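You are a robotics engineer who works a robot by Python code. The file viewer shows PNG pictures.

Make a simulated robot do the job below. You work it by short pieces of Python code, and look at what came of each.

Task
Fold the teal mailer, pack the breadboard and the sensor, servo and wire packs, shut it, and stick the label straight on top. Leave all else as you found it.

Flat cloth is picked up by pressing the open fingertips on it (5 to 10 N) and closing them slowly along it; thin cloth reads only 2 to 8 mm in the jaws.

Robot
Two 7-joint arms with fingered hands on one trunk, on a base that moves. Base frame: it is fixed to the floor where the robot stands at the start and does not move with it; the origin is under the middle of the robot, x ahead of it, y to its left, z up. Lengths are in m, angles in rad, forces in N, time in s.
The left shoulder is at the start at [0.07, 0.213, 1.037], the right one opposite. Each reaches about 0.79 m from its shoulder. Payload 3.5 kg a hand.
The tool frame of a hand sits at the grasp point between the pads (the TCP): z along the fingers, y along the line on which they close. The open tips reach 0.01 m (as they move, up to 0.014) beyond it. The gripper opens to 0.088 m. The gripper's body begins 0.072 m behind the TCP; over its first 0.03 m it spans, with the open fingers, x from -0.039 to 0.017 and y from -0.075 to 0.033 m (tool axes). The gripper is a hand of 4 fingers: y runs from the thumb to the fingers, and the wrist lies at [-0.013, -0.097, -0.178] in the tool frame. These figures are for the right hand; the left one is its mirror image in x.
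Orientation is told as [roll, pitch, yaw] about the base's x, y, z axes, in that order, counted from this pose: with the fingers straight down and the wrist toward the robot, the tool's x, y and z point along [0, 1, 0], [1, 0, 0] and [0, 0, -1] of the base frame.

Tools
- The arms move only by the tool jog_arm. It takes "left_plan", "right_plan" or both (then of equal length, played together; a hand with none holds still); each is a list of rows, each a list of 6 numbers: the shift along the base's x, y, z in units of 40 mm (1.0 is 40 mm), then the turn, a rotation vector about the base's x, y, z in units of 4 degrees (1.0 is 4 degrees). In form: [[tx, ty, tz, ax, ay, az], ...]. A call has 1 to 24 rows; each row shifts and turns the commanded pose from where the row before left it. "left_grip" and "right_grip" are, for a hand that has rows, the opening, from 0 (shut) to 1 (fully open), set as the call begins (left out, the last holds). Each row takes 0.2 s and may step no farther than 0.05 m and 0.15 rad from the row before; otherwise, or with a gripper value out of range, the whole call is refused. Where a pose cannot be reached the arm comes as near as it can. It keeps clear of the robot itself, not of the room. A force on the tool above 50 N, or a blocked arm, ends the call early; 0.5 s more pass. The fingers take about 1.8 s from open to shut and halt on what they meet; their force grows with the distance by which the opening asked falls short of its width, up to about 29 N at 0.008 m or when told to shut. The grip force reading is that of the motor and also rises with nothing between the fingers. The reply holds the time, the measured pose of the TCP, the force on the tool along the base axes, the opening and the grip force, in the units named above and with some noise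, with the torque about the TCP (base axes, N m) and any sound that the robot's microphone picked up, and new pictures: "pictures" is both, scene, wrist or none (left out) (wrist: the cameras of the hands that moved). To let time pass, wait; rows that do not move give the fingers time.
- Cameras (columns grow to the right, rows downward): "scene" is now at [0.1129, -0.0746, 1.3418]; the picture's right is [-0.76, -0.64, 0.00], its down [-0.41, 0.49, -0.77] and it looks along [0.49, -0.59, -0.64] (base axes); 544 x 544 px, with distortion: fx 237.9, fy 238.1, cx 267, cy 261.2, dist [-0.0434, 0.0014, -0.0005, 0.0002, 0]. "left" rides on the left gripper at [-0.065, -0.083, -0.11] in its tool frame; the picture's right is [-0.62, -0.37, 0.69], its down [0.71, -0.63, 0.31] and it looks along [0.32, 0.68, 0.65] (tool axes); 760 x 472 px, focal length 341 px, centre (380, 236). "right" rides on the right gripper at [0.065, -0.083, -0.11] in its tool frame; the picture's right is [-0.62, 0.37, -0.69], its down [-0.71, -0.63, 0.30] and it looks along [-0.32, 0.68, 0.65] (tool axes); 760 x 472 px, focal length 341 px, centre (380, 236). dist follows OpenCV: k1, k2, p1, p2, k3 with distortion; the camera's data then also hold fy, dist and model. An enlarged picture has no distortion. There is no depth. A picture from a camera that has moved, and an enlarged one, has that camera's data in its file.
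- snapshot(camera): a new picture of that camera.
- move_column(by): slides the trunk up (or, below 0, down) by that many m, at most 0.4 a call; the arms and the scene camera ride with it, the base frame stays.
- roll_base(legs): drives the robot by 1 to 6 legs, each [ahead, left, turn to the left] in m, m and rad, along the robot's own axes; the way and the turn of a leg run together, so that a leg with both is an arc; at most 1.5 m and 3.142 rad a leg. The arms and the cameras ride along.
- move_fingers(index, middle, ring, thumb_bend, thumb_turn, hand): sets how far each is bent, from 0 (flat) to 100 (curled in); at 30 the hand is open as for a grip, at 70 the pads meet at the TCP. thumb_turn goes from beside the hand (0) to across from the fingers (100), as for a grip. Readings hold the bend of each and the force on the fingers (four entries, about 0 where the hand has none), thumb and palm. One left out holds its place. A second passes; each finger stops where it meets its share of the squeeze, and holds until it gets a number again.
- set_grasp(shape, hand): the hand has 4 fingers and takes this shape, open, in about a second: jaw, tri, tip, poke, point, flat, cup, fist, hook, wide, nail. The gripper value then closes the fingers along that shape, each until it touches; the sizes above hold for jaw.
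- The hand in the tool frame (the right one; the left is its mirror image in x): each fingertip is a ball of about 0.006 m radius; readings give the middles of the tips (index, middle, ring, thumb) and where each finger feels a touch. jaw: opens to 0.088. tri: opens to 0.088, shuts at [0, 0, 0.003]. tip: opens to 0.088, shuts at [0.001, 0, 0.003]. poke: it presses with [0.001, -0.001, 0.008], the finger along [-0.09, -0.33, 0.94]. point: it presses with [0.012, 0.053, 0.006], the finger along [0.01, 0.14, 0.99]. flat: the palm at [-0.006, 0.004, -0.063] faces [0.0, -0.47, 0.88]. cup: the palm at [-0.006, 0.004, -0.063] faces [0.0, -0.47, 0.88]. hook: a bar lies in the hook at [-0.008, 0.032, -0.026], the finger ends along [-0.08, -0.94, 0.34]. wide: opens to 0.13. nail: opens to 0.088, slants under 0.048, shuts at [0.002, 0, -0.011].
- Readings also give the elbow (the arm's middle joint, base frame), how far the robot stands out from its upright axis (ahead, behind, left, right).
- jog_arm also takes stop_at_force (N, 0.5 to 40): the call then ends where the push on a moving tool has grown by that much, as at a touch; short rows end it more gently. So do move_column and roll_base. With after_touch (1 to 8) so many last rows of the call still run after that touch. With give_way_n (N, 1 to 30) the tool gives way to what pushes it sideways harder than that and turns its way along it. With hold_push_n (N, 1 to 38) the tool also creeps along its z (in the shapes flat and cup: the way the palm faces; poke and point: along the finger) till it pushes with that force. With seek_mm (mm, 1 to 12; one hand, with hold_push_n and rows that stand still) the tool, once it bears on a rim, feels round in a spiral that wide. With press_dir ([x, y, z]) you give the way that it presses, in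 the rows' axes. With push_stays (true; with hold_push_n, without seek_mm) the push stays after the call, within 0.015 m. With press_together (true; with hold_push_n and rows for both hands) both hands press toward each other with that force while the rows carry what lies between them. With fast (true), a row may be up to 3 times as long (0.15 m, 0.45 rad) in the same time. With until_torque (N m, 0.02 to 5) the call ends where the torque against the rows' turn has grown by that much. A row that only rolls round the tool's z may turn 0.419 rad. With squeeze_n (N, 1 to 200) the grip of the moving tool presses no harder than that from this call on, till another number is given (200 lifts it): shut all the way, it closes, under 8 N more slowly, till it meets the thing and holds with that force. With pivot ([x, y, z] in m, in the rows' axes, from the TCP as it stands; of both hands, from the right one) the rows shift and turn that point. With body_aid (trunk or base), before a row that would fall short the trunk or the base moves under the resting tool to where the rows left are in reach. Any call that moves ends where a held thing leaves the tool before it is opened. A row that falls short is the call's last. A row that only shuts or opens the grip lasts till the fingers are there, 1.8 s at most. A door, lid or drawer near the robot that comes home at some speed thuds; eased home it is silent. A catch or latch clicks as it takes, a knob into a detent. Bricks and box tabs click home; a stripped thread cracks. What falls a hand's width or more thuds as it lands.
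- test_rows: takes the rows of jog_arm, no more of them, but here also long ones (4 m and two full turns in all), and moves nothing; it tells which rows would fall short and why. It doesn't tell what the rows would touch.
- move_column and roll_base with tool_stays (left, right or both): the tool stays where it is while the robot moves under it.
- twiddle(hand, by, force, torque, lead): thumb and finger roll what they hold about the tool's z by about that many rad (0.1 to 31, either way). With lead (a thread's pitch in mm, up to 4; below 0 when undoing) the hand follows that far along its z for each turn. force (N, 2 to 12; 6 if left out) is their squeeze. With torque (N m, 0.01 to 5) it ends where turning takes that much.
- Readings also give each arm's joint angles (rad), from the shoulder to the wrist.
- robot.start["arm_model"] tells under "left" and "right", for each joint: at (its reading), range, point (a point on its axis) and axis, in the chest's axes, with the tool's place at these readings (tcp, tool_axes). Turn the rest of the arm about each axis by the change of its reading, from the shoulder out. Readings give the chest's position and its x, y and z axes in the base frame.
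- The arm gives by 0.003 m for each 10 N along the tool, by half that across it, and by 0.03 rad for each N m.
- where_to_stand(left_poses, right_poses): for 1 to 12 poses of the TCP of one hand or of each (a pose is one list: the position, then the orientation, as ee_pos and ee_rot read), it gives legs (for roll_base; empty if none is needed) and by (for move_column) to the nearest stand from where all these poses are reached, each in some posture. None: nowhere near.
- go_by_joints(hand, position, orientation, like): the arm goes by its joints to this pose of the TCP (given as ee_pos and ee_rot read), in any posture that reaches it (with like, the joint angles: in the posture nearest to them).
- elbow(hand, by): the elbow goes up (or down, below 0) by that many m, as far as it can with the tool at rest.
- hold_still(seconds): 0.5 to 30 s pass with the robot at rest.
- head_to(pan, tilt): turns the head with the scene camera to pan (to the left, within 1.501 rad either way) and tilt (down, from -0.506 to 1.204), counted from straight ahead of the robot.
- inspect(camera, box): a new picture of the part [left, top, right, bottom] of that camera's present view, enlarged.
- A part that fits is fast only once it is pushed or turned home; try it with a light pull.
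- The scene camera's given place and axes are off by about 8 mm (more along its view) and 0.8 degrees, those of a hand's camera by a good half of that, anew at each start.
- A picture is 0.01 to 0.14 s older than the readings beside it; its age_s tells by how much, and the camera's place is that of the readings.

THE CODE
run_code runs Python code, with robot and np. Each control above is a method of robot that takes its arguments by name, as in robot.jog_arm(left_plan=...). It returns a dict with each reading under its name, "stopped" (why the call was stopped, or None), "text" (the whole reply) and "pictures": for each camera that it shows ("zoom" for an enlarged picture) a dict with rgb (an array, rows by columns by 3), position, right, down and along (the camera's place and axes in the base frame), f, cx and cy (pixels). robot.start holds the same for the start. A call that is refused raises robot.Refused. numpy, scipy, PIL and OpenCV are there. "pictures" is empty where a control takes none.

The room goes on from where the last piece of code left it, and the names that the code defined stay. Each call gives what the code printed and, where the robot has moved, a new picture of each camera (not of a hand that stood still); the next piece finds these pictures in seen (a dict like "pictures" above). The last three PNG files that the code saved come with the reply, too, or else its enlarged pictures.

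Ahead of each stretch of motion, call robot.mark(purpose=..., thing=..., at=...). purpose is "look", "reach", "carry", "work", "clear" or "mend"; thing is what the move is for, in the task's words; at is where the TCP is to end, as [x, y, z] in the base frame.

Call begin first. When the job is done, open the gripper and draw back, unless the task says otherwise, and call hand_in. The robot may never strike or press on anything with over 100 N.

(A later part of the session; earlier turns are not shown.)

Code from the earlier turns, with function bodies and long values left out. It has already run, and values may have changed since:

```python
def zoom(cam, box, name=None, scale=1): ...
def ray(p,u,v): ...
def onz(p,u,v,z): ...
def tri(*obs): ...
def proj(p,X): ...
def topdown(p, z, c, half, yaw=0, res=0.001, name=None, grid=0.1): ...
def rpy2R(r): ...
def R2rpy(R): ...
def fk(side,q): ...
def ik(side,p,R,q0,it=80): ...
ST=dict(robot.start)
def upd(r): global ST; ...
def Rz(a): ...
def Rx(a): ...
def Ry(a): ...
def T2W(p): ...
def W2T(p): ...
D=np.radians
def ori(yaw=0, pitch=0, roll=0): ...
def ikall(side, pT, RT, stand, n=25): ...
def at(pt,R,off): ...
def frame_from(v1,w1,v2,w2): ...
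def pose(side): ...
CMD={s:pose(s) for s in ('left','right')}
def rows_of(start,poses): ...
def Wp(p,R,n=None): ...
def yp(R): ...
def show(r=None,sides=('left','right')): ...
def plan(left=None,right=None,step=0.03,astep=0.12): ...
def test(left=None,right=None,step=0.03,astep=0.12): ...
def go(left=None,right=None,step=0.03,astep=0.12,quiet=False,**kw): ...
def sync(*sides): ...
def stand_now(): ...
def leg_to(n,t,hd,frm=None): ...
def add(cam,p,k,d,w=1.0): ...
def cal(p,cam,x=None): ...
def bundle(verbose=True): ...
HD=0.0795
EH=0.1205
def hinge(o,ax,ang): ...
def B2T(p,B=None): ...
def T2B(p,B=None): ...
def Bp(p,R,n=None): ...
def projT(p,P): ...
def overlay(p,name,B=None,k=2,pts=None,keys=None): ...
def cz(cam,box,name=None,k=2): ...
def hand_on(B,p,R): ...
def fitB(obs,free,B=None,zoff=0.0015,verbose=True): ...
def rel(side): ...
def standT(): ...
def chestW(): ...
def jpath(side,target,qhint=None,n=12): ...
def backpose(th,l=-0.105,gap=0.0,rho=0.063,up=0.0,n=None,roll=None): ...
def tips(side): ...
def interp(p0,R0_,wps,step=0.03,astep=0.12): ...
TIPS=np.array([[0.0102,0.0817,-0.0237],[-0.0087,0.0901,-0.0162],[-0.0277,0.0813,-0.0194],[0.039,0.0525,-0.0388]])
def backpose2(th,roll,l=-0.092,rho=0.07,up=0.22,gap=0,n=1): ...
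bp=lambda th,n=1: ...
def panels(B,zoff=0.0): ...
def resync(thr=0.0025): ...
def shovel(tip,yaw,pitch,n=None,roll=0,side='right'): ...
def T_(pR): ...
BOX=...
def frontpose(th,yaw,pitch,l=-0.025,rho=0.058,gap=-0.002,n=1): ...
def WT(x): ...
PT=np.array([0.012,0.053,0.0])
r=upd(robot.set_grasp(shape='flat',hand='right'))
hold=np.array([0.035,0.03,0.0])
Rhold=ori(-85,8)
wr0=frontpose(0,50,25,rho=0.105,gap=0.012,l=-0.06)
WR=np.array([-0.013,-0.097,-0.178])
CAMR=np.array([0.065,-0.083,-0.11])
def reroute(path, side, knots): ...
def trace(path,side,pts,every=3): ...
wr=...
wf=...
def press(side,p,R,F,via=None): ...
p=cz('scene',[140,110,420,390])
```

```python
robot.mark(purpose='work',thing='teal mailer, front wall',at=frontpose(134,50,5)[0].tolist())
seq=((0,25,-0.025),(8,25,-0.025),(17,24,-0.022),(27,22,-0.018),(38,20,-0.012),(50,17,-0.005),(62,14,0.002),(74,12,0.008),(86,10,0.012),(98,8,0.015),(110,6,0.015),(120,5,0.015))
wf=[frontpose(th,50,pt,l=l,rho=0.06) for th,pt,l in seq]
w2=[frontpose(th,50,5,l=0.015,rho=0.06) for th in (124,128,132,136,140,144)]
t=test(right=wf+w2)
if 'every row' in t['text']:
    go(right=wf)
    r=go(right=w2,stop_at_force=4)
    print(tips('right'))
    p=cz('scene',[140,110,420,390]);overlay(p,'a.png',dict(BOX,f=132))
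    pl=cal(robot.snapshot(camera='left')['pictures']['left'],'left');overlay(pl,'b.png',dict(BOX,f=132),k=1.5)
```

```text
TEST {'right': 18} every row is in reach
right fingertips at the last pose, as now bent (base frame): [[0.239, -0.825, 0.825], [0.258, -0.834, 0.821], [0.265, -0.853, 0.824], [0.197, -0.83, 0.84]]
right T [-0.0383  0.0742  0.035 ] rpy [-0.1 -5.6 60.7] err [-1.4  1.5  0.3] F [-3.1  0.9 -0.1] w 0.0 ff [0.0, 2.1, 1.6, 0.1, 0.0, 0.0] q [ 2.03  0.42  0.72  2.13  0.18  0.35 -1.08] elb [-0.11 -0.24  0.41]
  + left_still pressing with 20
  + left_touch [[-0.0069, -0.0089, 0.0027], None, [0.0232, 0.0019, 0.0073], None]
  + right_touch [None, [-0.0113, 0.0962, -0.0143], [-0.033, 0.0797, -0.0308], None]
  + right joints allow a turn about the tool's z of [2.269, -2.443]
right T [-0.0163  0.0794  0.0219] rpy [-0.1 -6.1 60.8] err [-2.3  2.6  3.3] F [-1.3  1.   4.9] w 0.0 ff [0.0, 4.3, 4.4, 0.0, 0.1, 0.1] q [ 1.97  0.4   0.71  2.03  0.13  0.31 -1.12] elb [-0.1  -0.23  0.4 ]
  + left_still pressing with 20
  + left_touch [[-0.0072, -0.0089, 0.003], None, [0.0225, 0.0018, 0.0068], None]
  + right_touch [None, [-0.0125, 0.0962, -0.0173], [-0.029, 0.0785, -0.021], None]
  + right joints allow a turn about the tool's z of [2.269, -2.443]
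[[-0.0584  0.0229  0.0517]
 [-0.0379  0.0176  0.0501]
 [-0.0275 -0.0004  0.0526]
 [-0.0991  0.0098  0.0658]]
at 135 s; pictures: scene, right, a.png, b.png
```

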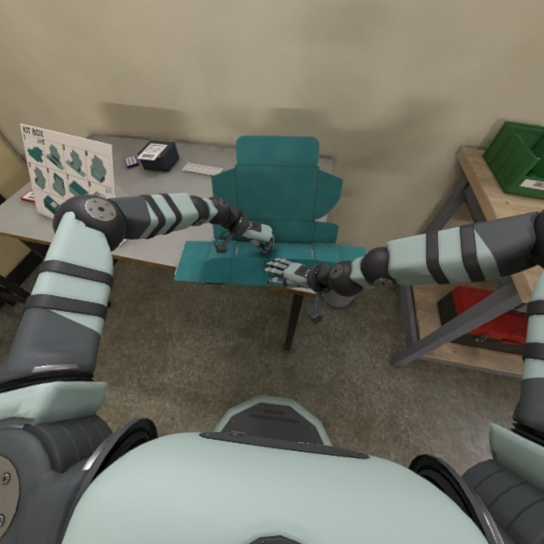

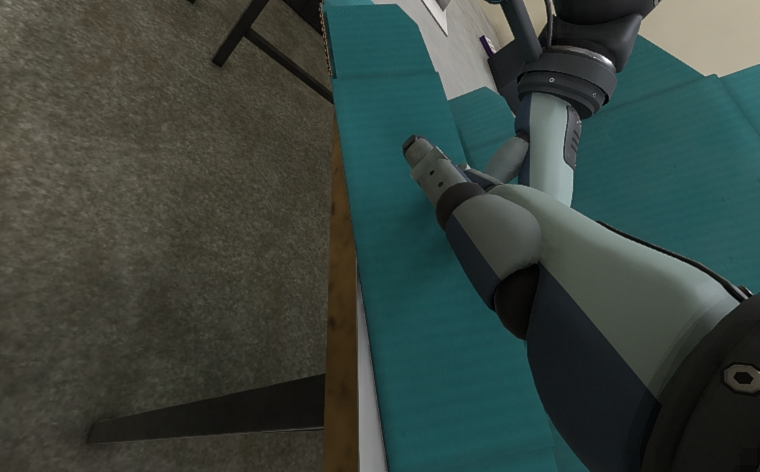

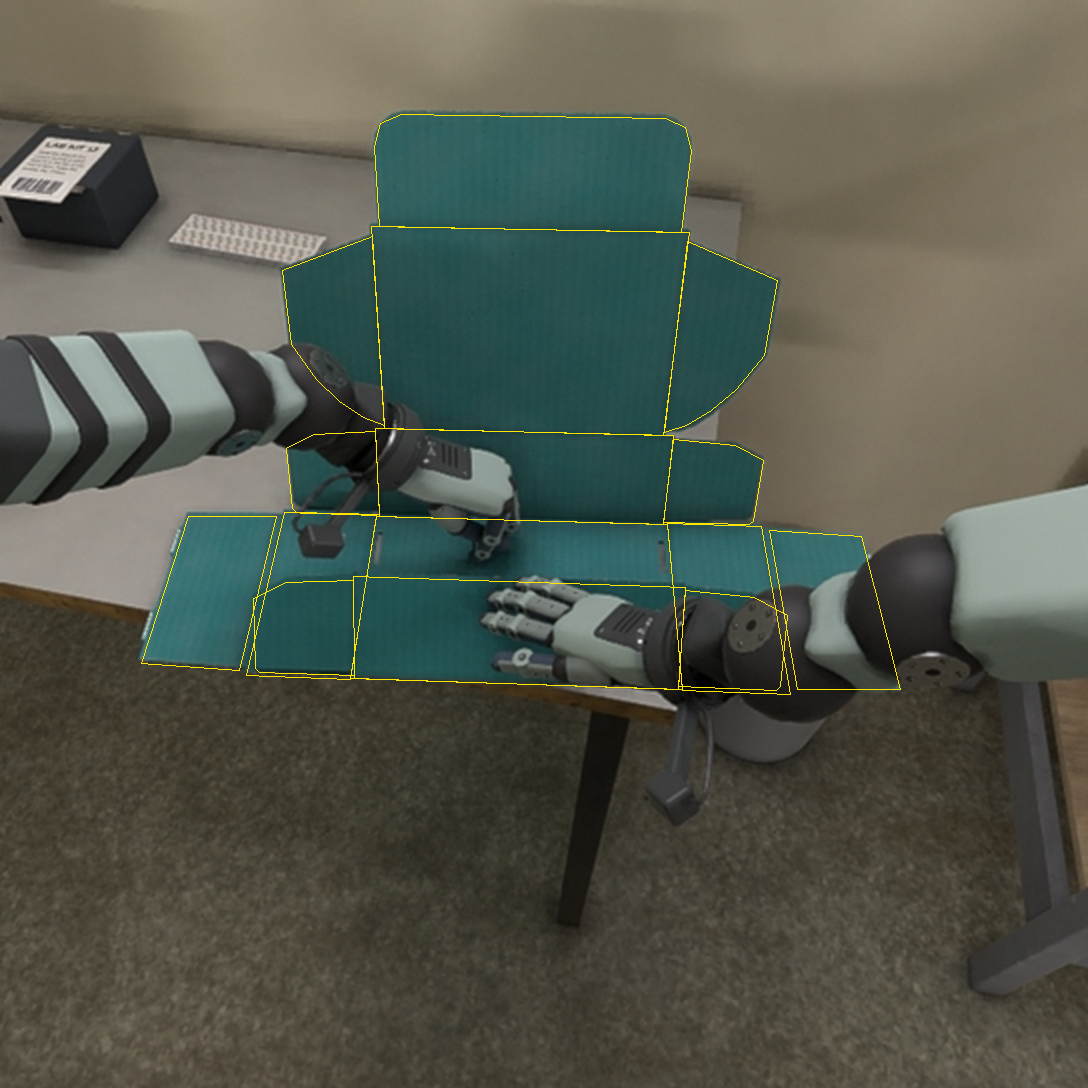

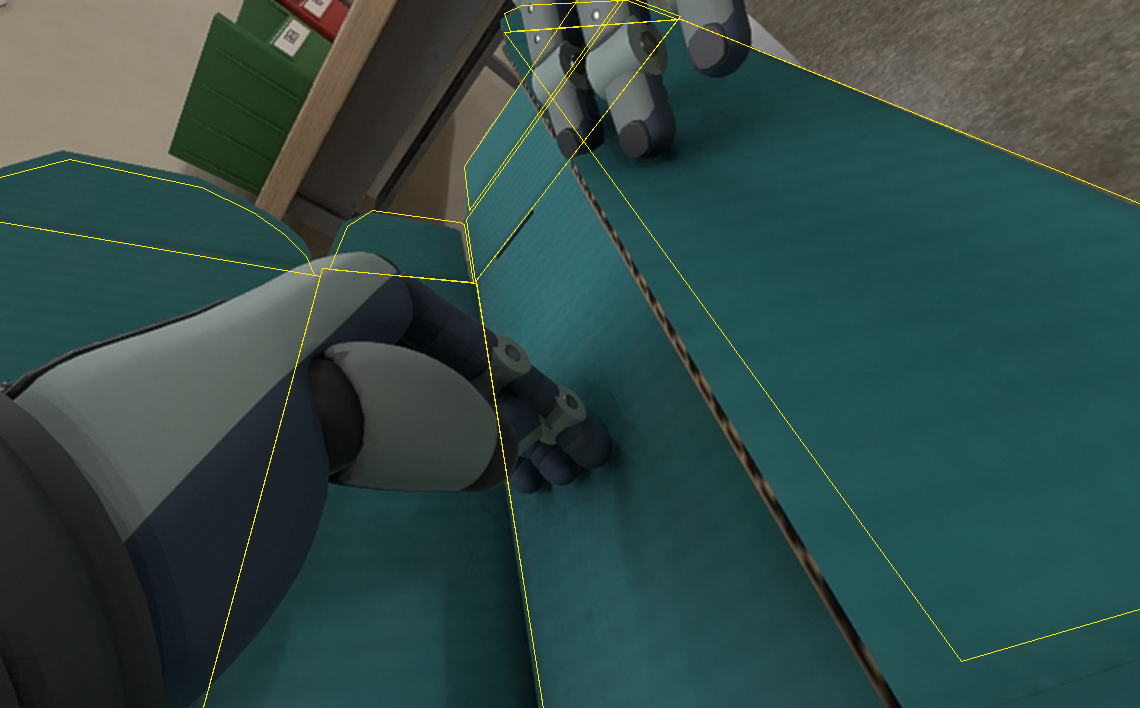

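```python
robot.mark(purpose='clear',thing='teal mailer, front wall',at=T2W(B2T([-0.17,-0.2,0.07])).tolist())
w=[frontpose(th,50,5,l=l,rho=0.06) for th,l in ((125,0.015),(110,0.012),(95,0.005),(80,-0.01))]+[frontpose(62,50,5,l=-0.04,rho=0.066,gap=0.006)]
Re=ori(60,-10)
w.append(Bp(at([-0.15,-0.178,0.062],Re,PT),Re))
t=test(right=w)
go(right=w)
r=upd(robot.set_grasp(shape='point',hand='right'));print(ST['right_fingertips'],ST['right_bend']);resync()
p=cz('scene',[140,110,420,390]);overlay(p,'a.png',dict(BOX,f=73))
pl=cal(robot.snapshot(camera='left')['pictures']['left'],'left');overlay(pl,'b.png',dict(BOX,f=73),k=1.5)
pr=cal(robot.snapshot(camera='right')['pictures']['right'],'right');overlay(pr,'c.png',dict(BOX,f=73),k=1.5)
print(tips('right'))
```

```text
TEST {'right': 10} every row is in reach
right fingertips at the last pose, as now bent (base frame): [[0.135, -0.982, 0.856], [0.155, -0.988, 0.852], [0.166, -1.005, 0.857], [0.097, -0.99, 0.88]]
right T [-0.0491 -0.1154  0.0689] rpy [-0.2 10.  69.9] err [-1.3 -1.1 -2.3] F [ 0.4 -0.6 -0.3] w 0.0 ff [0.0, 0.1, 0.0, 0.0, 0.1, 0.1] q [ 2.44  0.81  0.41  2.21  0.42 -0.18 -1.47] elb [-0.19 -0.35  0.45]
  + left_still pressing with 20
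  + left_touch [[-0.0076, -0.0069, 0.0048], None, None, None]
  + right joints allow a turn about the tool's z of [4.712, -2.269]
[[0.0121, 0.0563, -0.0007], [-0.0081, -0.0068, -0.0438], [-0.0213, -0.0093, -0.0475], [0.0157, 0.0279, -0.0218]] [25.0, 96.0, 96.0, 96.0, 60.0]
[[-0.1496 -0.1759  0.0598]
 [-0.1598 -0.2332  0.1132]
 [-0.1493 -0.2414  0.1174]
 [-0.165  -0.195   0.0855]]
at 139 s; pictures: scene, right, a.png, b.png, c.png
```

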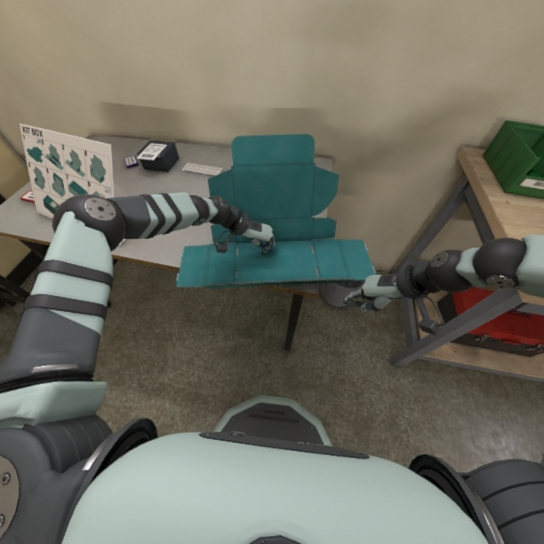

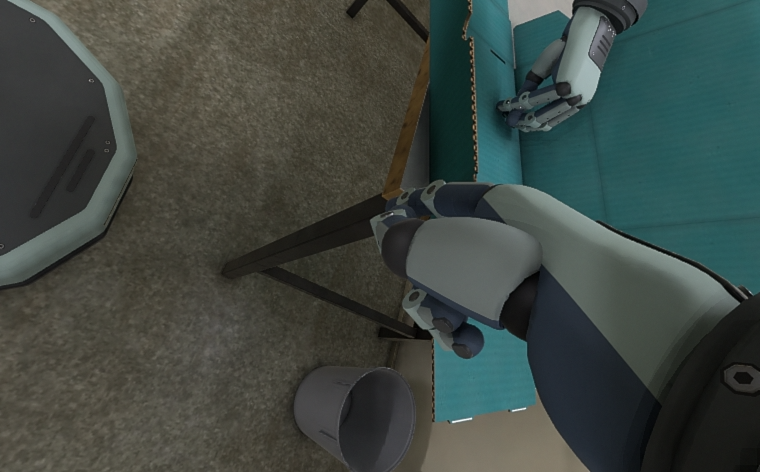

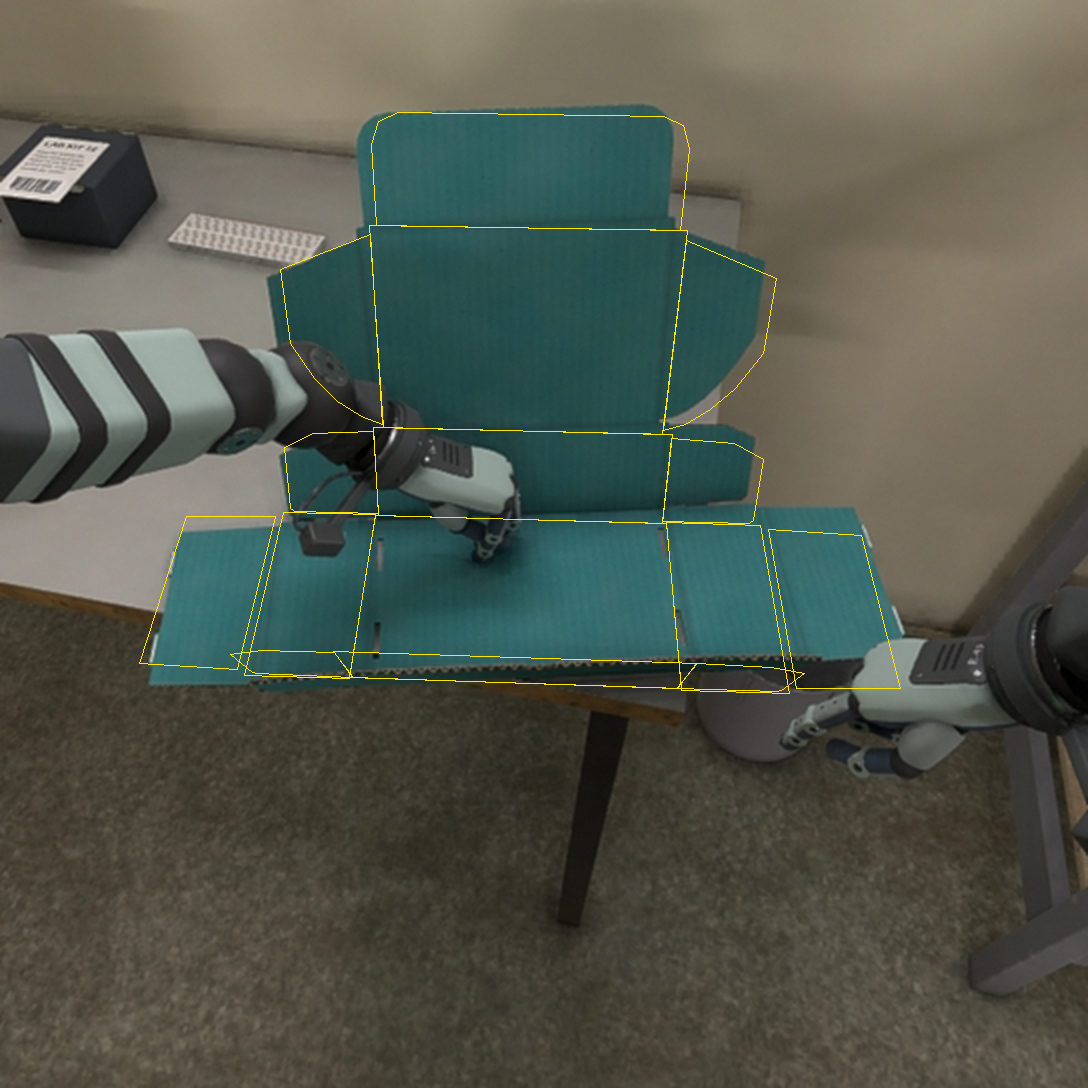

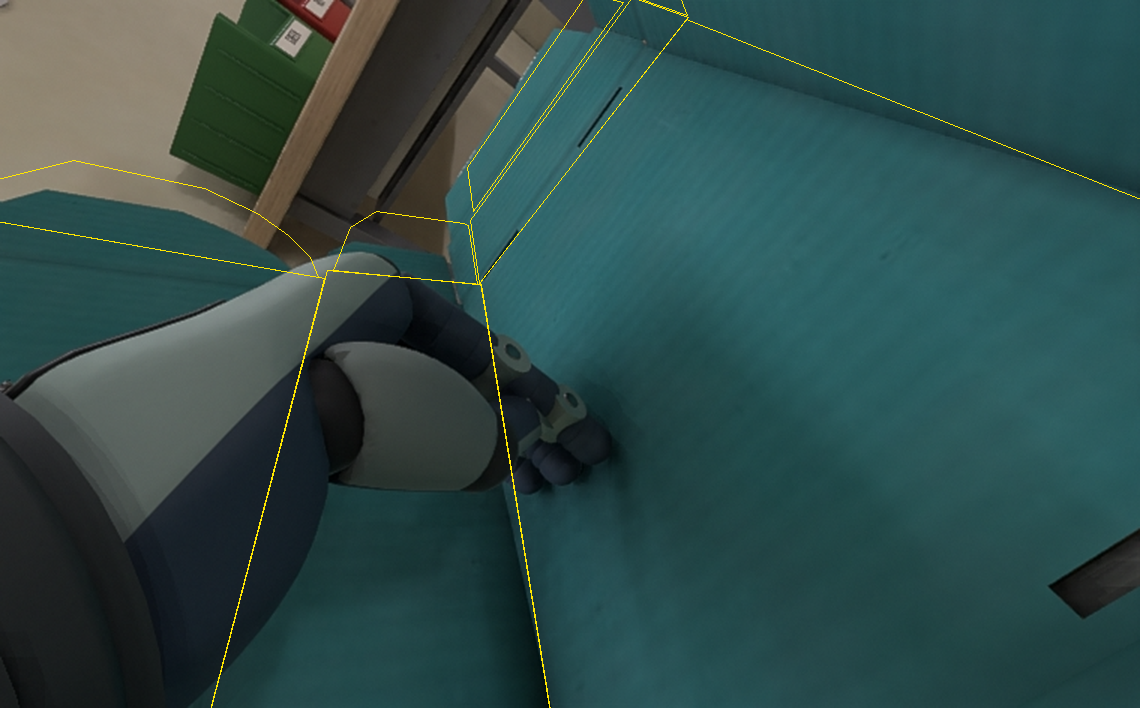

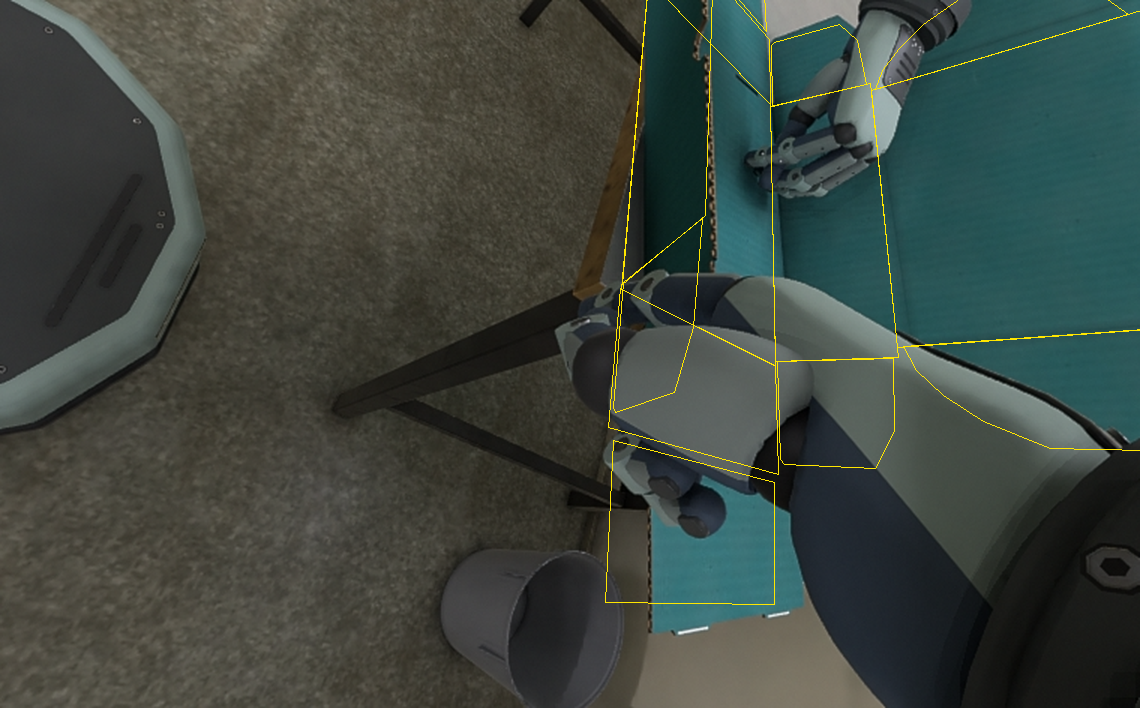

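```python
ob=[(p,2,'iR',2,(853,507)),(p,2,'iL',3,(150,685)),(p,2,'iL',2,(179,531)),(p,2,'flR',5,(765,260)),(p,2,'flL',5,(267,277)),(p,2,'lid',2,(357,228)),(p,2,'lid',3,(674,218)),(p,2,'ebR',3,(755,436)),(p,2,'efR',3,(822,659)),(p,2,'efL',3,(252,683)),(pr,1.5,'iR',3,(651,632)),(pr,1.5,'iR',2,(802,607)),(pl,1.5,'flR',5,(48,190))]
BOX=fitB(ob,['n','t','yaw','b','lid','f'],dict(BOX,f=70))
overlay(p,'a.png');overlay(pr,'b.png',k=1.5)
print(tips('left'))
```

```text
fit {'n': 0.0829, 't': 0.1348, 'yaw': 15.2933, 'b': 66.8877, 'lid': 3.2966, 'f': 60.7869} res [ 0.1 -1.3  0.5 -0.9  1.5  0.5 -0.7  0.6  0.5  1.   0.1  0.6  0.6  0.1  0.7  1.9 -0.1 -0.3 -0.8  0.3  1.4 -0.5  0.3 -2.   2.2 -0.1]
[[0.0295 0.0394 0.0092]
 [0.0434 0.0355 0.0093]
 [0.0569 0.0278 0.0105]
 [0.0342 0.017  0.0188]]
at 139 s; pictures: a.png, b.png
```

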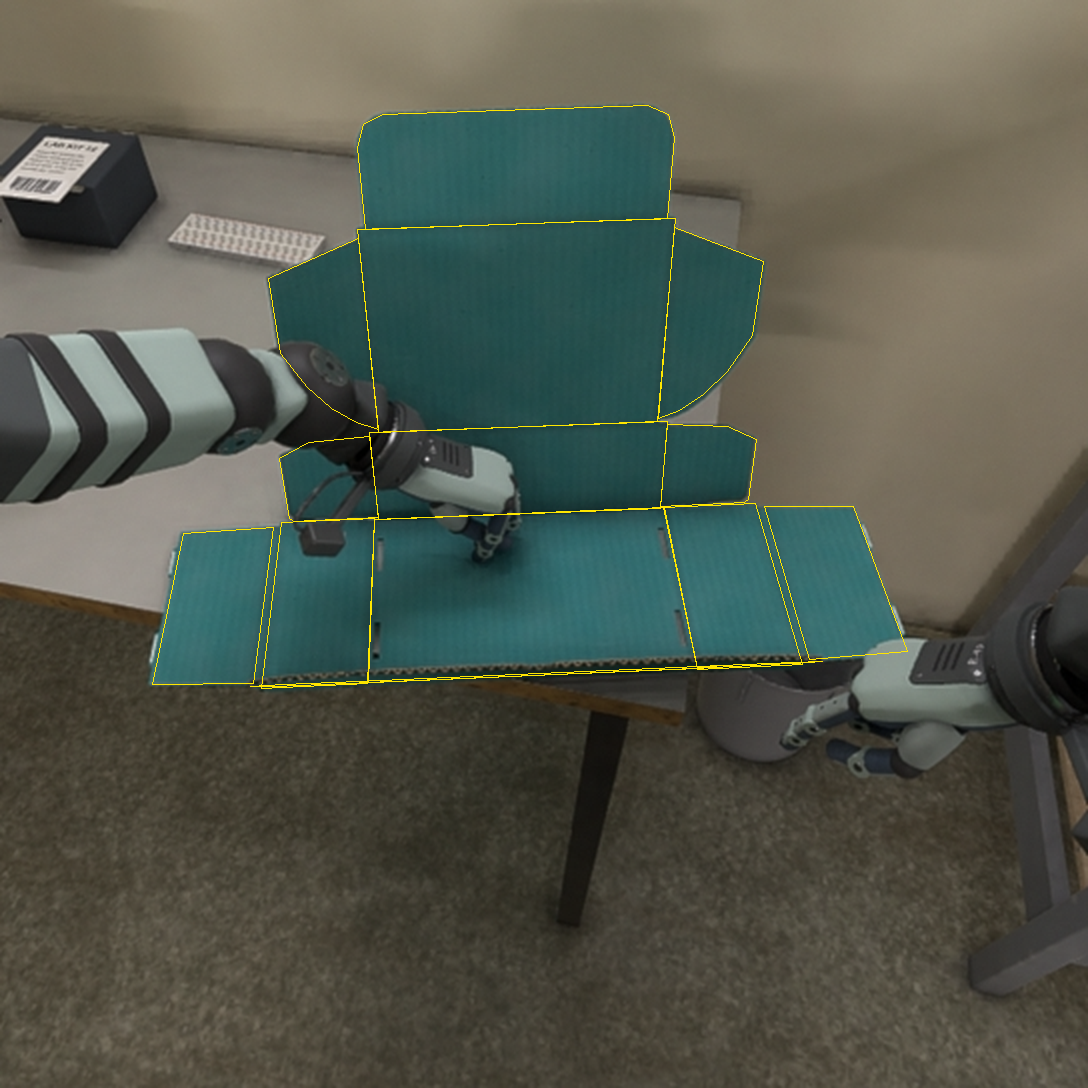

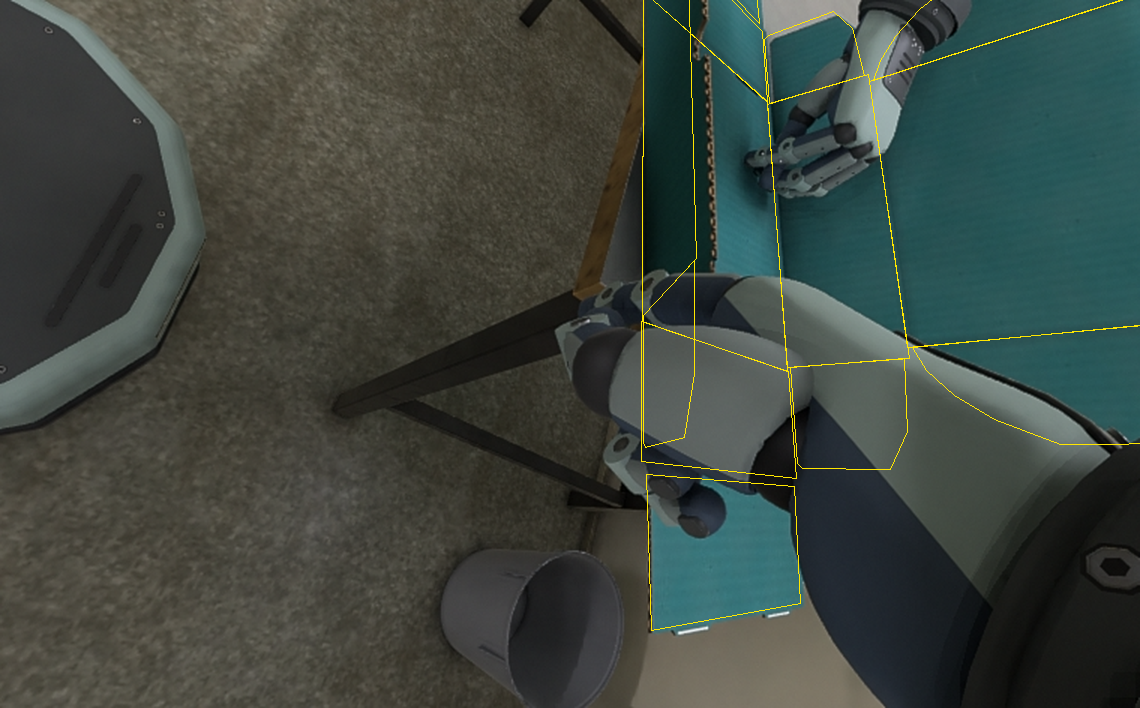

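```python
BOX['f']=64
PT=np.array([0.0121,0.0563,-0.0007])
def earpt(fb,s,th,ph,rho,e,off):
    # fb=+1 back, -1 front; s=+1 left, -1 right; off: distance on the outer side of the ear
    t,f=D(th),D(ph);rad=np.array([fb*np.cos(t),0,np.sin(t)]);nin=np.array([-fb*np.sin(t),0,np.cos(t)]);lat=np.array([0,s,0])
    d=np.cos(f)*lat+np.sin(f)*nin;nout=np.sin(f)*lat-np.cos(f)*nin
    return np.array([fb*HD,s*EH,0.0015])+rho*rad+e*d+off*nout
def earpose(fb,s,th,ph,yaw,pitch,rho=0.05,e=0.054,off=0.007,n=1,dz=0):
    R=ori(-s*yaw,pitch);pt=PT*([-1,1,1] if s>0 else 1)
    return Bp(at(earpt(fb,s,th,ph,rho,e,off)+[0,0,dz],R,pt),R,n)
def front_ear(s):
    a=[earpose(-1,s,64,0,55,-5,off=0.02,n=2)]+[earpose(-1,s,th,ph,yw,-8,off=o) for th,ph,yw,o in ((65,5,55,0.012),(66,20,56,0.011),(67,35,58,0.01),(67,50,60,0.009),(67,65,62,0.008),(66,80,64,0.007),(64,95,67,0.007),(61,108,70,0.007),(58,120,73,0.006),(55,131,75,0.006),(53,140,77,0.006))]
    b=[earpose(-1,s,th,ph,yw,-8,off=0.007) for th,ph,yw in ((57,124,75),(62,104,72),(64,84,69),(64,64,66))]+[earpose(-1,s,64,50,62,-8,off=0.012,e=0.058,dz=0.004)]
    return a,b
wa,wb=front_ear(-1)
t=test(right=wa+wb)
robot.mark(purpose='work',thing='teal mailer, front right ear',at=wa[-1][0].tolist())
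if 'every row' in t['text']:
    go(right=wa+[wa[-1]])
    print(tips('right'))
    p=cz('scene',[200,170,400,370]);overlay(p,'a.png',dict(BOX,f=53,efR=137))
    pl=cal(robot.snapshot(camera='left')['pictures']['left'],'left');overlay(pl,'b.png',dict(BOX,f=53,efR=137),k=1.5)
```

```text
TEST {'right': 18} every row is in reach
right fingertips at the last pose, as now bent (base frame): [[0.217, -1.023, 0.848], [0.204, -1.082, 0.899], [0.214, -1.09, 0.902], [0.2, -1.042, 0.872]]
right T [ 0.0435 -0.0197  0.0742] rpy [-0.1  7.7 92.4] err [-0.2  1.6  2. ] F [ 1.1 -0.4 -0.6] w 0.0 ff [0.9, 0.0, 0.0, 0.0, 0.0, 0.1] q [ 2.15  0.44  0.6   1.66  0.26 -0.58 -1.65] elb [-0.12 -0.25  0.44]
  + left_still pressing with 20
  + left_touch [[-0.007, -0.0072, 0.0052], None, None, None]
  + right_touch [[0.0163, 0.0577, 0.0046], None, None, None]
  + right joints allow a turn about the tool's z of [2.793, -2.094]
[[-0.0786 -0.0848  0.0673]
 [-0.0707 -0.1397  0.122 ]
 [-0.0578 -0.144   0.1276]
 [-0.0872 -0.1073  0.0934]]
at 142 s; pictures: scene, right, a.png, b.png
```

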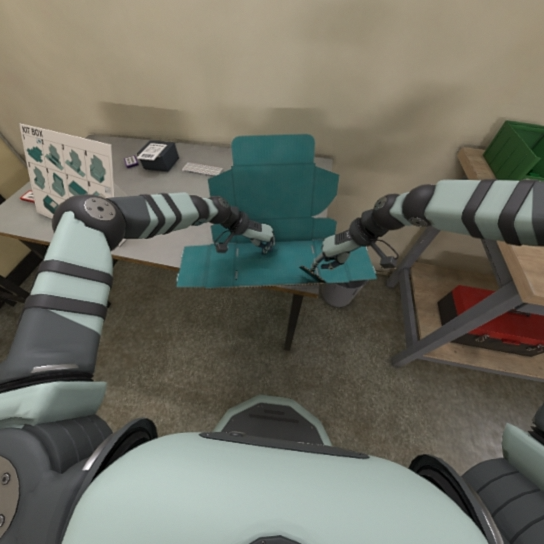

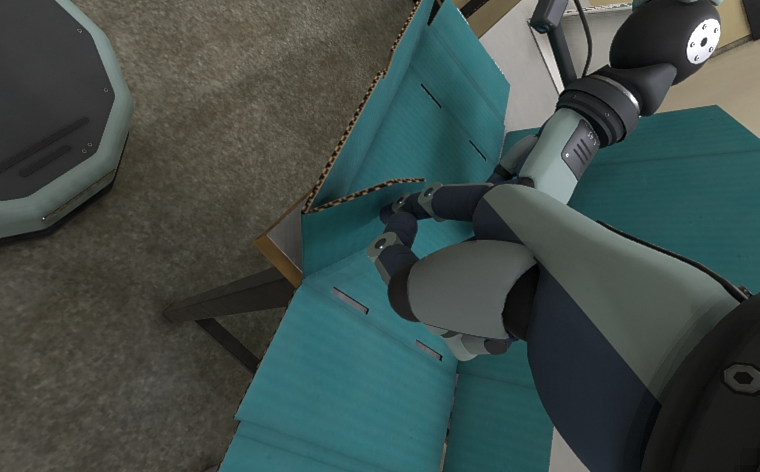

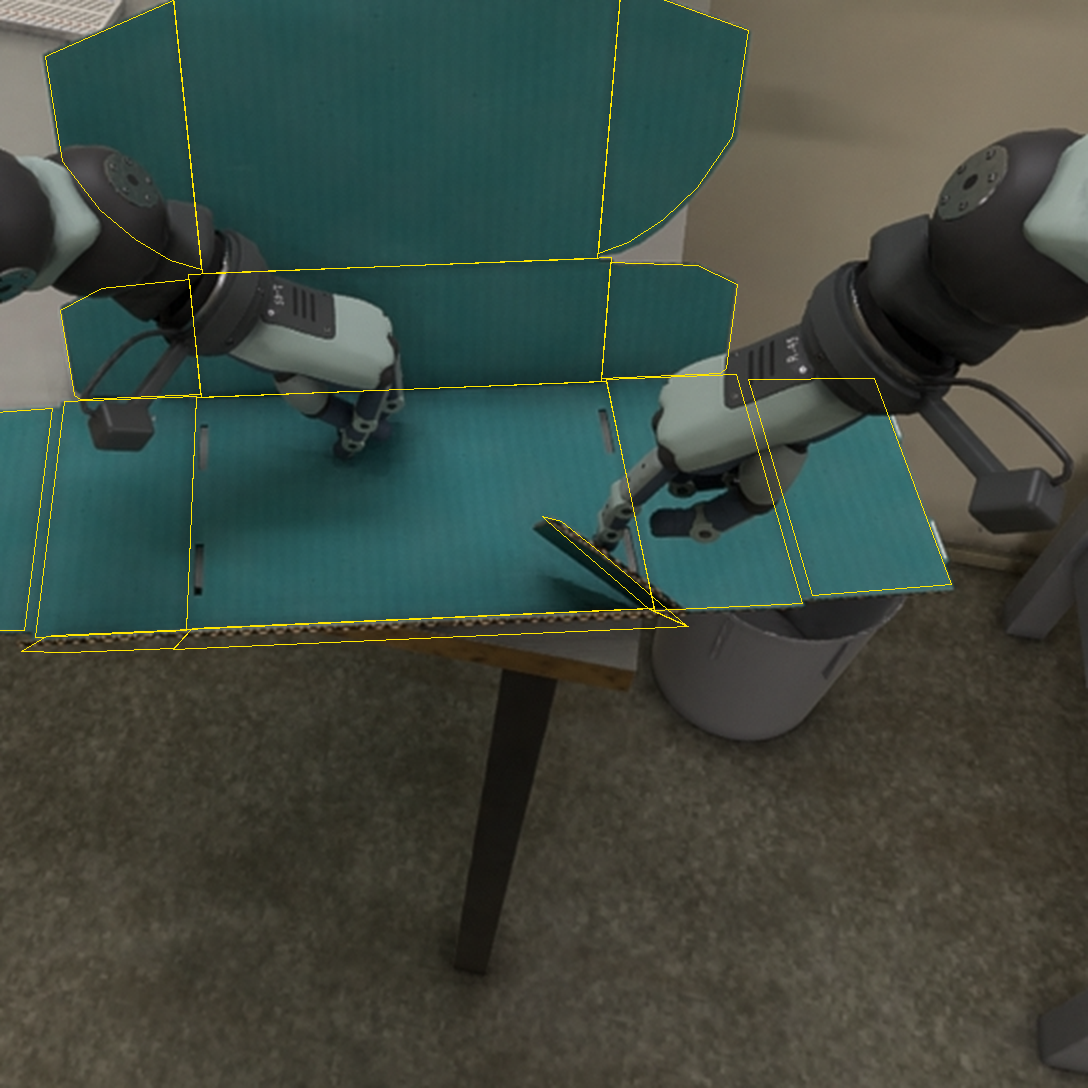

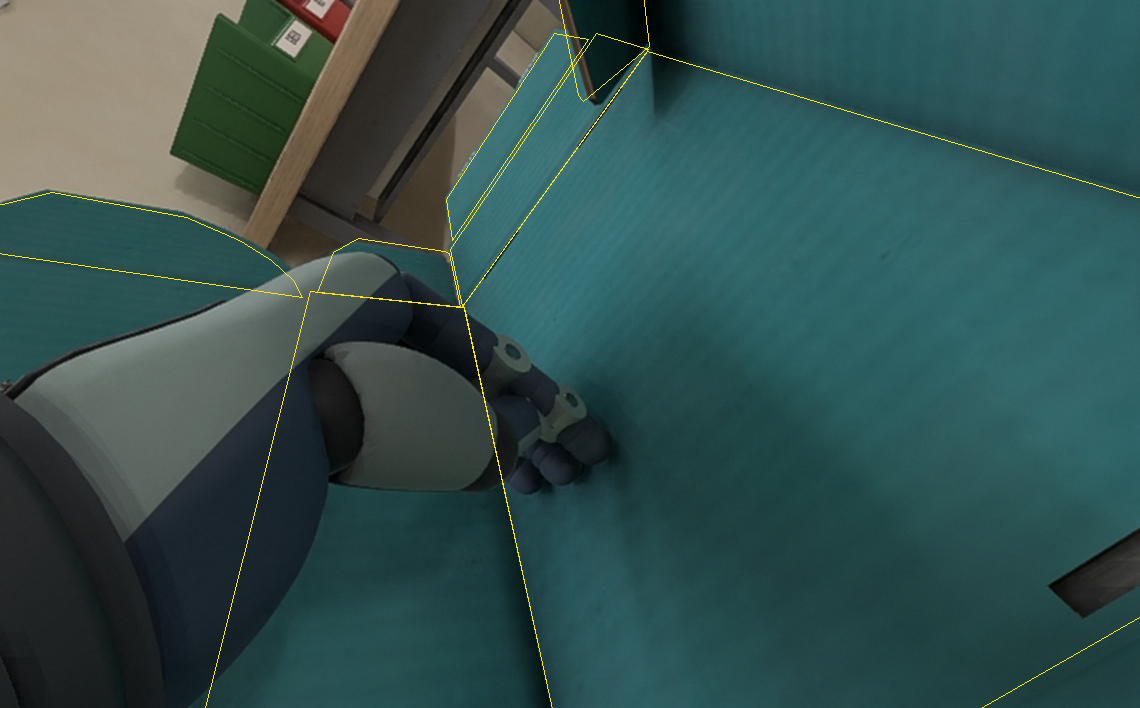

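```python
w=[earpose(-1,-1,th,ph,78,-8,off=0.006) for th,ph in ((53,149),(52,157),(51,163))]
go(right=w+[w[-1]])
pr1=cal(robot.snapshot(camera='right')['pictures']['right'],'right');overlay(pr1,'b.png',dict(BOX,f=53,efR=158),k=1.5)
def back_ear(s):
    a=[earpose(1,s,66,0,15,0,e=0.1,off=0.02,dz=0.01,n=2),earpose(1,s,66,0,15,0,e=0.06,off=0.02,n=2)]+[earpose(1,s,th,ph,yw,pt,off=o,e=e) for th,ph,yw,pt,o,e in ((67,5,16,0,0.012,0.058),(68,20,20,0,0.011,0.057),(69,35,26,-1,0.01,0.056),(69,50,32,-2,0.009,0.055),(69,65,38,-3,0.008,0.054),(68,80,43,-4,0.007,0.054),(66,95,47,-5,0.007,0.054),(63,108,50,-6,0.007,0.054),(60,120,52,-7,0.006,0.054),(57,131,53,-8,0.006,0.054),(55,141,54,-8,0.006,0.054),(54,150,54,-8,0.006,0.054),(53,158,54,-8,0.006,0.054))]
    b=[earpose(1,s,th,ph,yw,-6,off=0.007) for th,ph,yw in ((57,140,53),(61,120,52),(65,100,50),(66,80,48))]+[earpose(1,s,66,58,46,-6,off=0.012,e=0.058,dz=0.004)]
    return a,b
wb=[earpose(-1,-1,55,143,77,-8)]+wb
wa2,wb2=back_ear(-1)
mid=Bp(at([0.02,-0.215,0.075],ori(35,-4),PT),ori(35,-4))
t=test(right=wb+[mid]+wa2+wb2)
if 'every row' in t['text']:
    go(right=wb,quiet=True)
    robot.mark(purpose='reach',thing='teal mailer, back right ear',at=wa2[1][0].tolist())
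    go(right=[mid]+wa2[:2])
    print(tips('right'))
    p=cz('scene',[200,170,400,370]);overlay(p,'a.png',dict(BOX,f=64,efR=72))
    pr=cal(robot.snapshot(camera='right')['pictures']['right'],'right');overlay(pr,'c.png',dict(BOX,f=64,efR=72),k=1.5)
```

```text
right T [ 0.0277 -0.0127  0.061 ] rpy [ 0.   7.6 93.4] err [ 1.7  0.5 -0. ] F [ 0.2 -0.2  1.1] w 0.081 ff [0.6, 0.0, 0.0, 0.0, 0.0, 0.0] q [ 2.14  0.44  0.6   1.72  0.25 -0.52 -1.64] elb [-0.12 -0.25  0.44]
  + left_still pressing with 20
  + left_touch [[-0.0074, -0.0065, 0.0051], None, None, None]
  + right_touch [[0.0163, 0.0565, 0.0042], None, None, None]
  + right joints allow a turn about the tool's z of [2.793, -1.92]
TEST {'right': 33} every row is in reach
right fingertips at the last pose, as now bent (base frame): [[0.343, -1.03, 0.849], [0.317, -1.08, 0.903], [0.325, -1.091, 0.908], [0.324, -1.044, 0.875]]
right T [ 0.2019 -0.046   0.0382] rpy [ 0.1 -0.2 30.6] err [-0.1  1.  -0.1] F [0.6 0.3 0.3] w 0.0001 ff [0.7, 0.1, 0.0, 0.1, 0.0, 0.0] q [ 1.89  0.39  0.7   1.26  0.35 -0.13 -0.91] elb [-0.09 -0.23  0.37]
  + left_still pressing with 20
  + left_touch [[-0.007, -0.0078, 0.0046], None, None, None]
  + right_touch [[0.0141, 0.0419, -0.0231], None, None, None]
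  + right joints allow a turn about the tool's z of [1.222, -0.873]
[[ 0.1151 -0.1812  0.0377]
 [ 0.0636 -0.2152  0.0857]
 [ 0.0652 -0.2288  0.091 ]
 [ 0.0878 -0.1843  0.0612]]
at 148 s; pictures: scene, right, b.png, a.png, c.png
```

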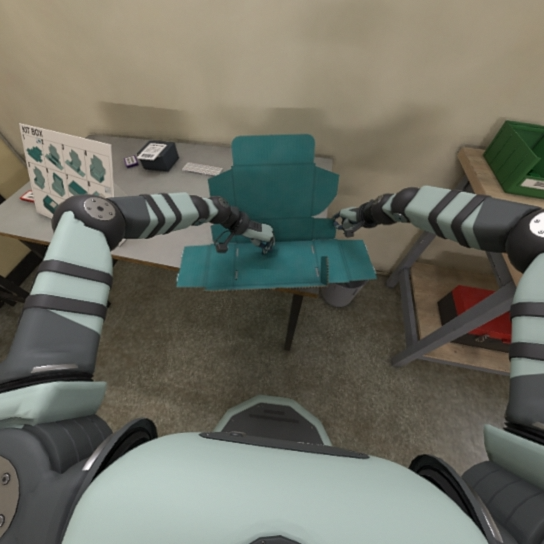

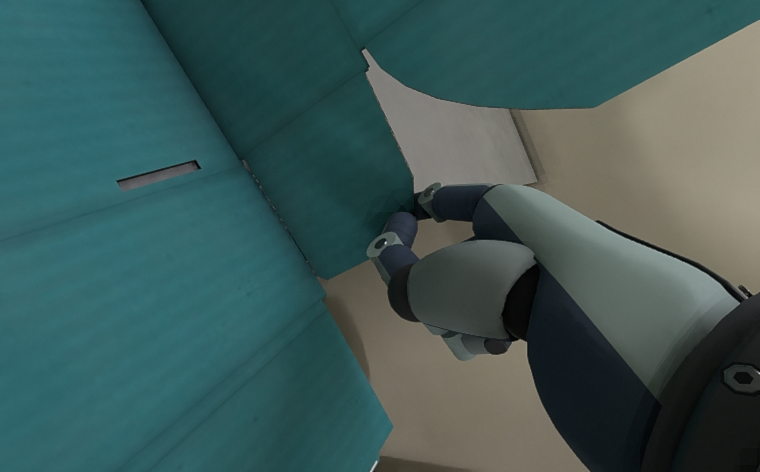

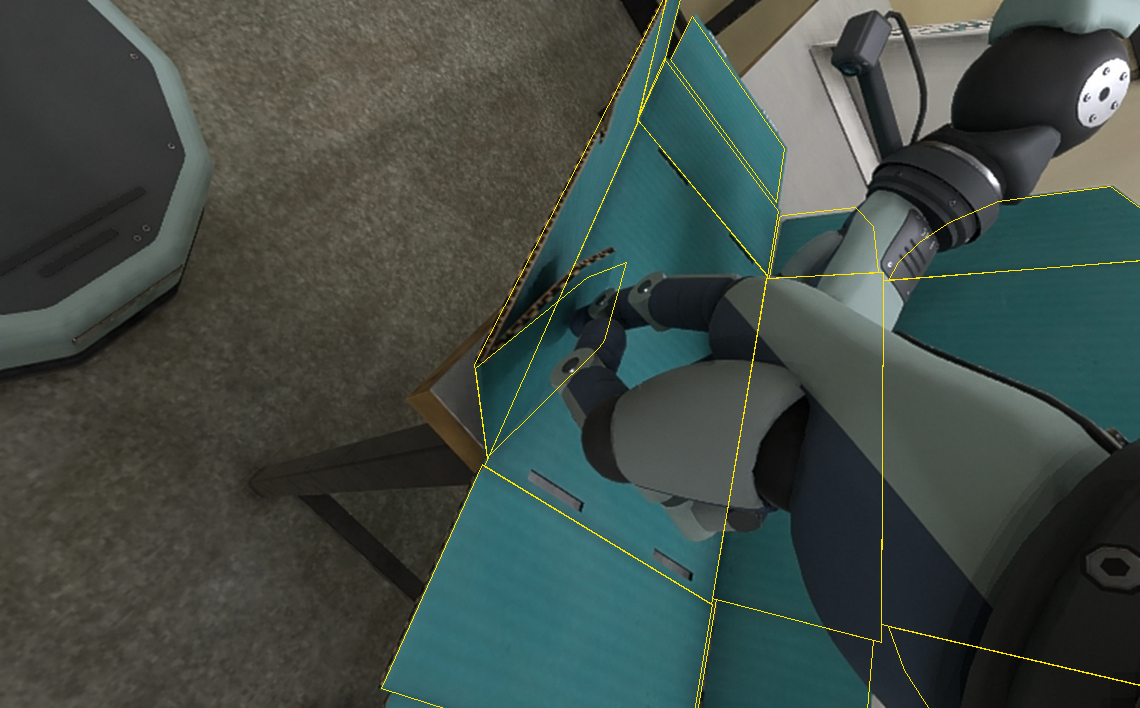

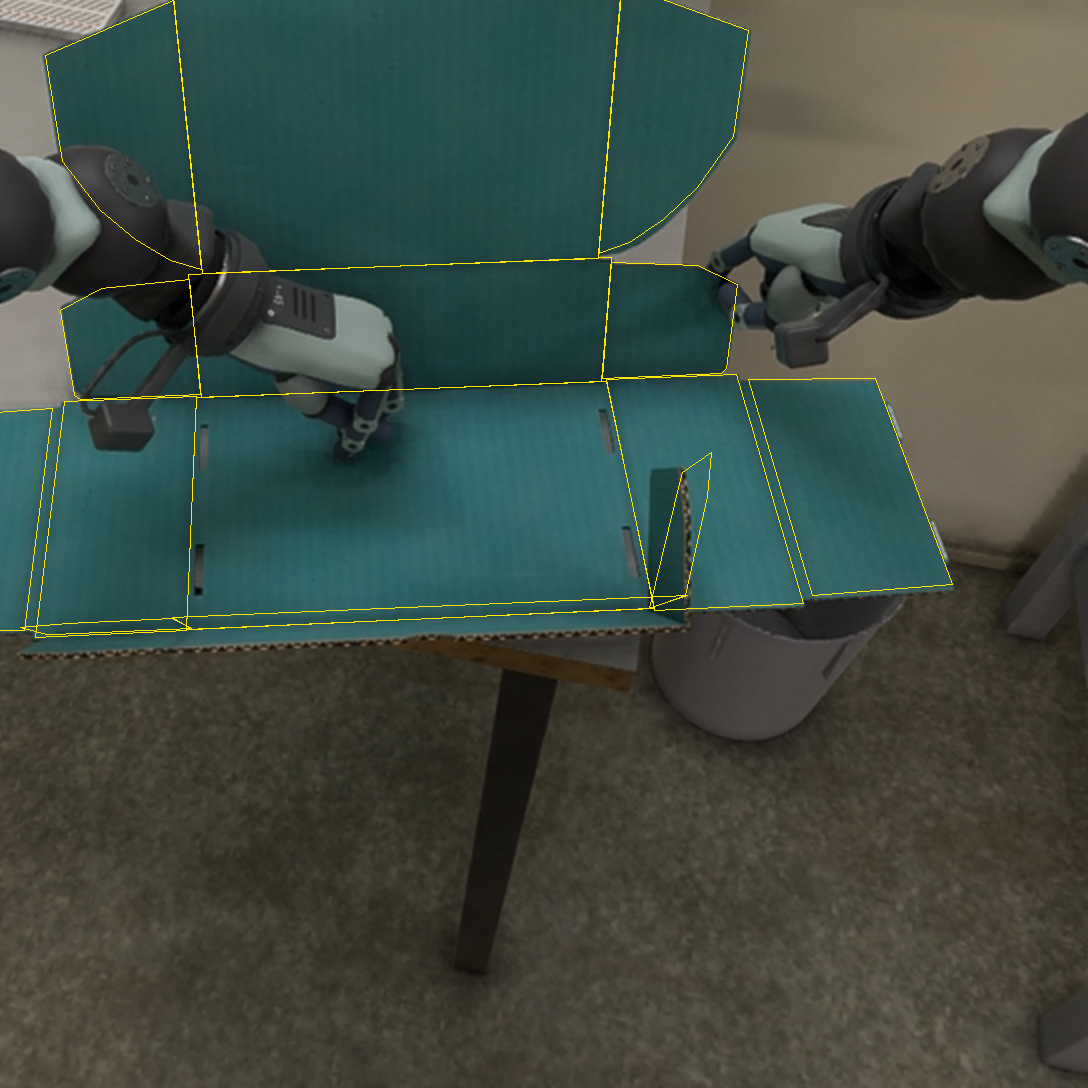

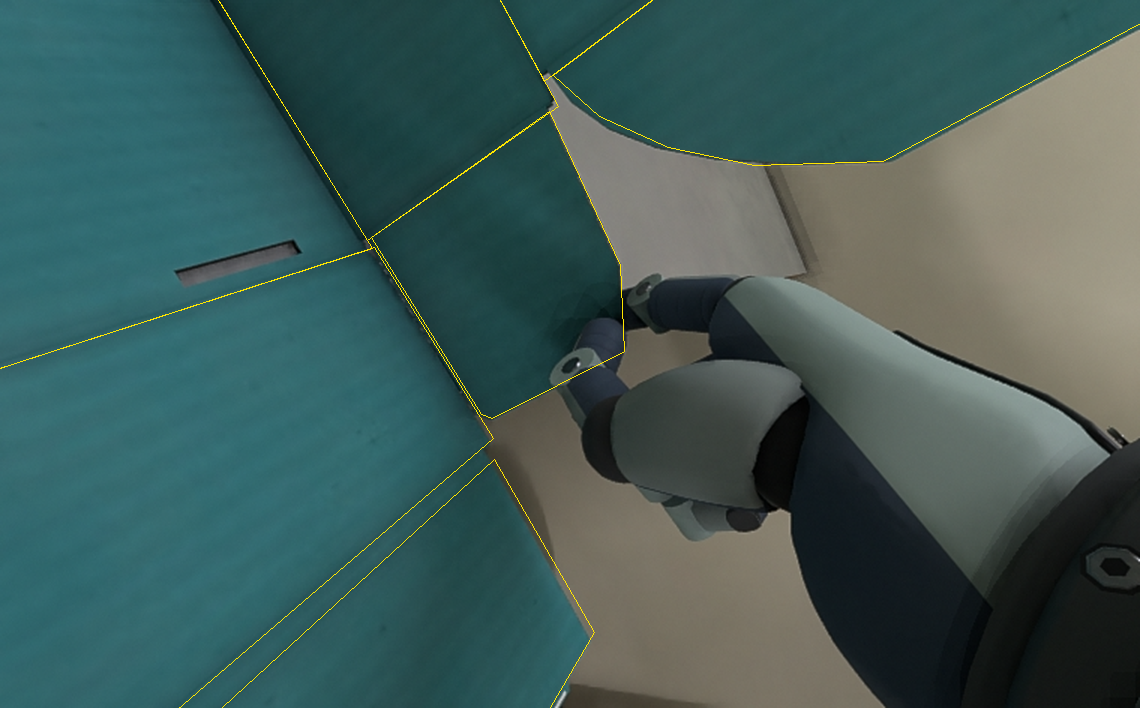

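```python
BOX.update(f=52,efR=83)
robot.mark(purpose='work',thing='teal mailer, back right ear',at=wa2[-3][0].tolist())
go(right=wa2[2:-2]+[wa2[-3]])
print(tips('right'))
pA=cal(robot.snapshot(camera='right')['pictures']['right'],'right');overlay(pA,'b.png',dict(BOX,b=58,ebR=140),k=1.5)
for i in range(3):
    r=upd(robot.hold_still(seconds=4));print(r['right_mean force'],r['right_finger forces'])
pB=cal(robot.snapshot(camera='right')['pictures']['right'],'right');overlay(pB,'c.png',dict(BOX,b=58,ebR=140),k=1.5)
p=cz('scene',[140,110,420,390]);overlay(p,'a.png',dict(BOX,b=58,ebR=140))
```

```text
right T [0.1713 0.0197 0.071 ] rpy [ 0.1  8.1 69.7] err [ 1.3  0.7 -0.8] F [ 0.3 -0.9  0.7] w 0.0001 ff [0.8, 0.1, 0.0, 0.1, 0.1, 0.0] q [ 1.9   0.17  0.63  0.99  0.27 -0.72 -1.31] elb [-0.09 -0.17  0.38]
  + left_still pressing with 20
  + left_touch [[-0.0072, -0.0063, 0.0045], None, None, None]
  + right_touch [[0.0088, 0.0609, 0.0023], None, None, None]
  + right joints allow a turn about the tool's z of [1.745, -0.349]
[[ 0.0772 -0.0829  0.0627]
 [ 0.0622 -0.1382  0.1188]
 [ 0.0725 -0.1471  0.1243]
 [ 0.0593 -0.1021  0.09  ]]
[-0.47, -0.52, 0.34] [0.6, 0.0, 0.0, 0.0, 0.0, 0.0]
[-0.51, -0.38, 0.4] [0.8, 0.0, 0.0, 0.1, 0.0, 0.0]
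[-0.48, -0.52, 0.22] [0.7, 0.0, 0.1, 0.1, 0.0, 0.0]
at 163 s; pictures: scene, right, b.png, c.png, a.png
```

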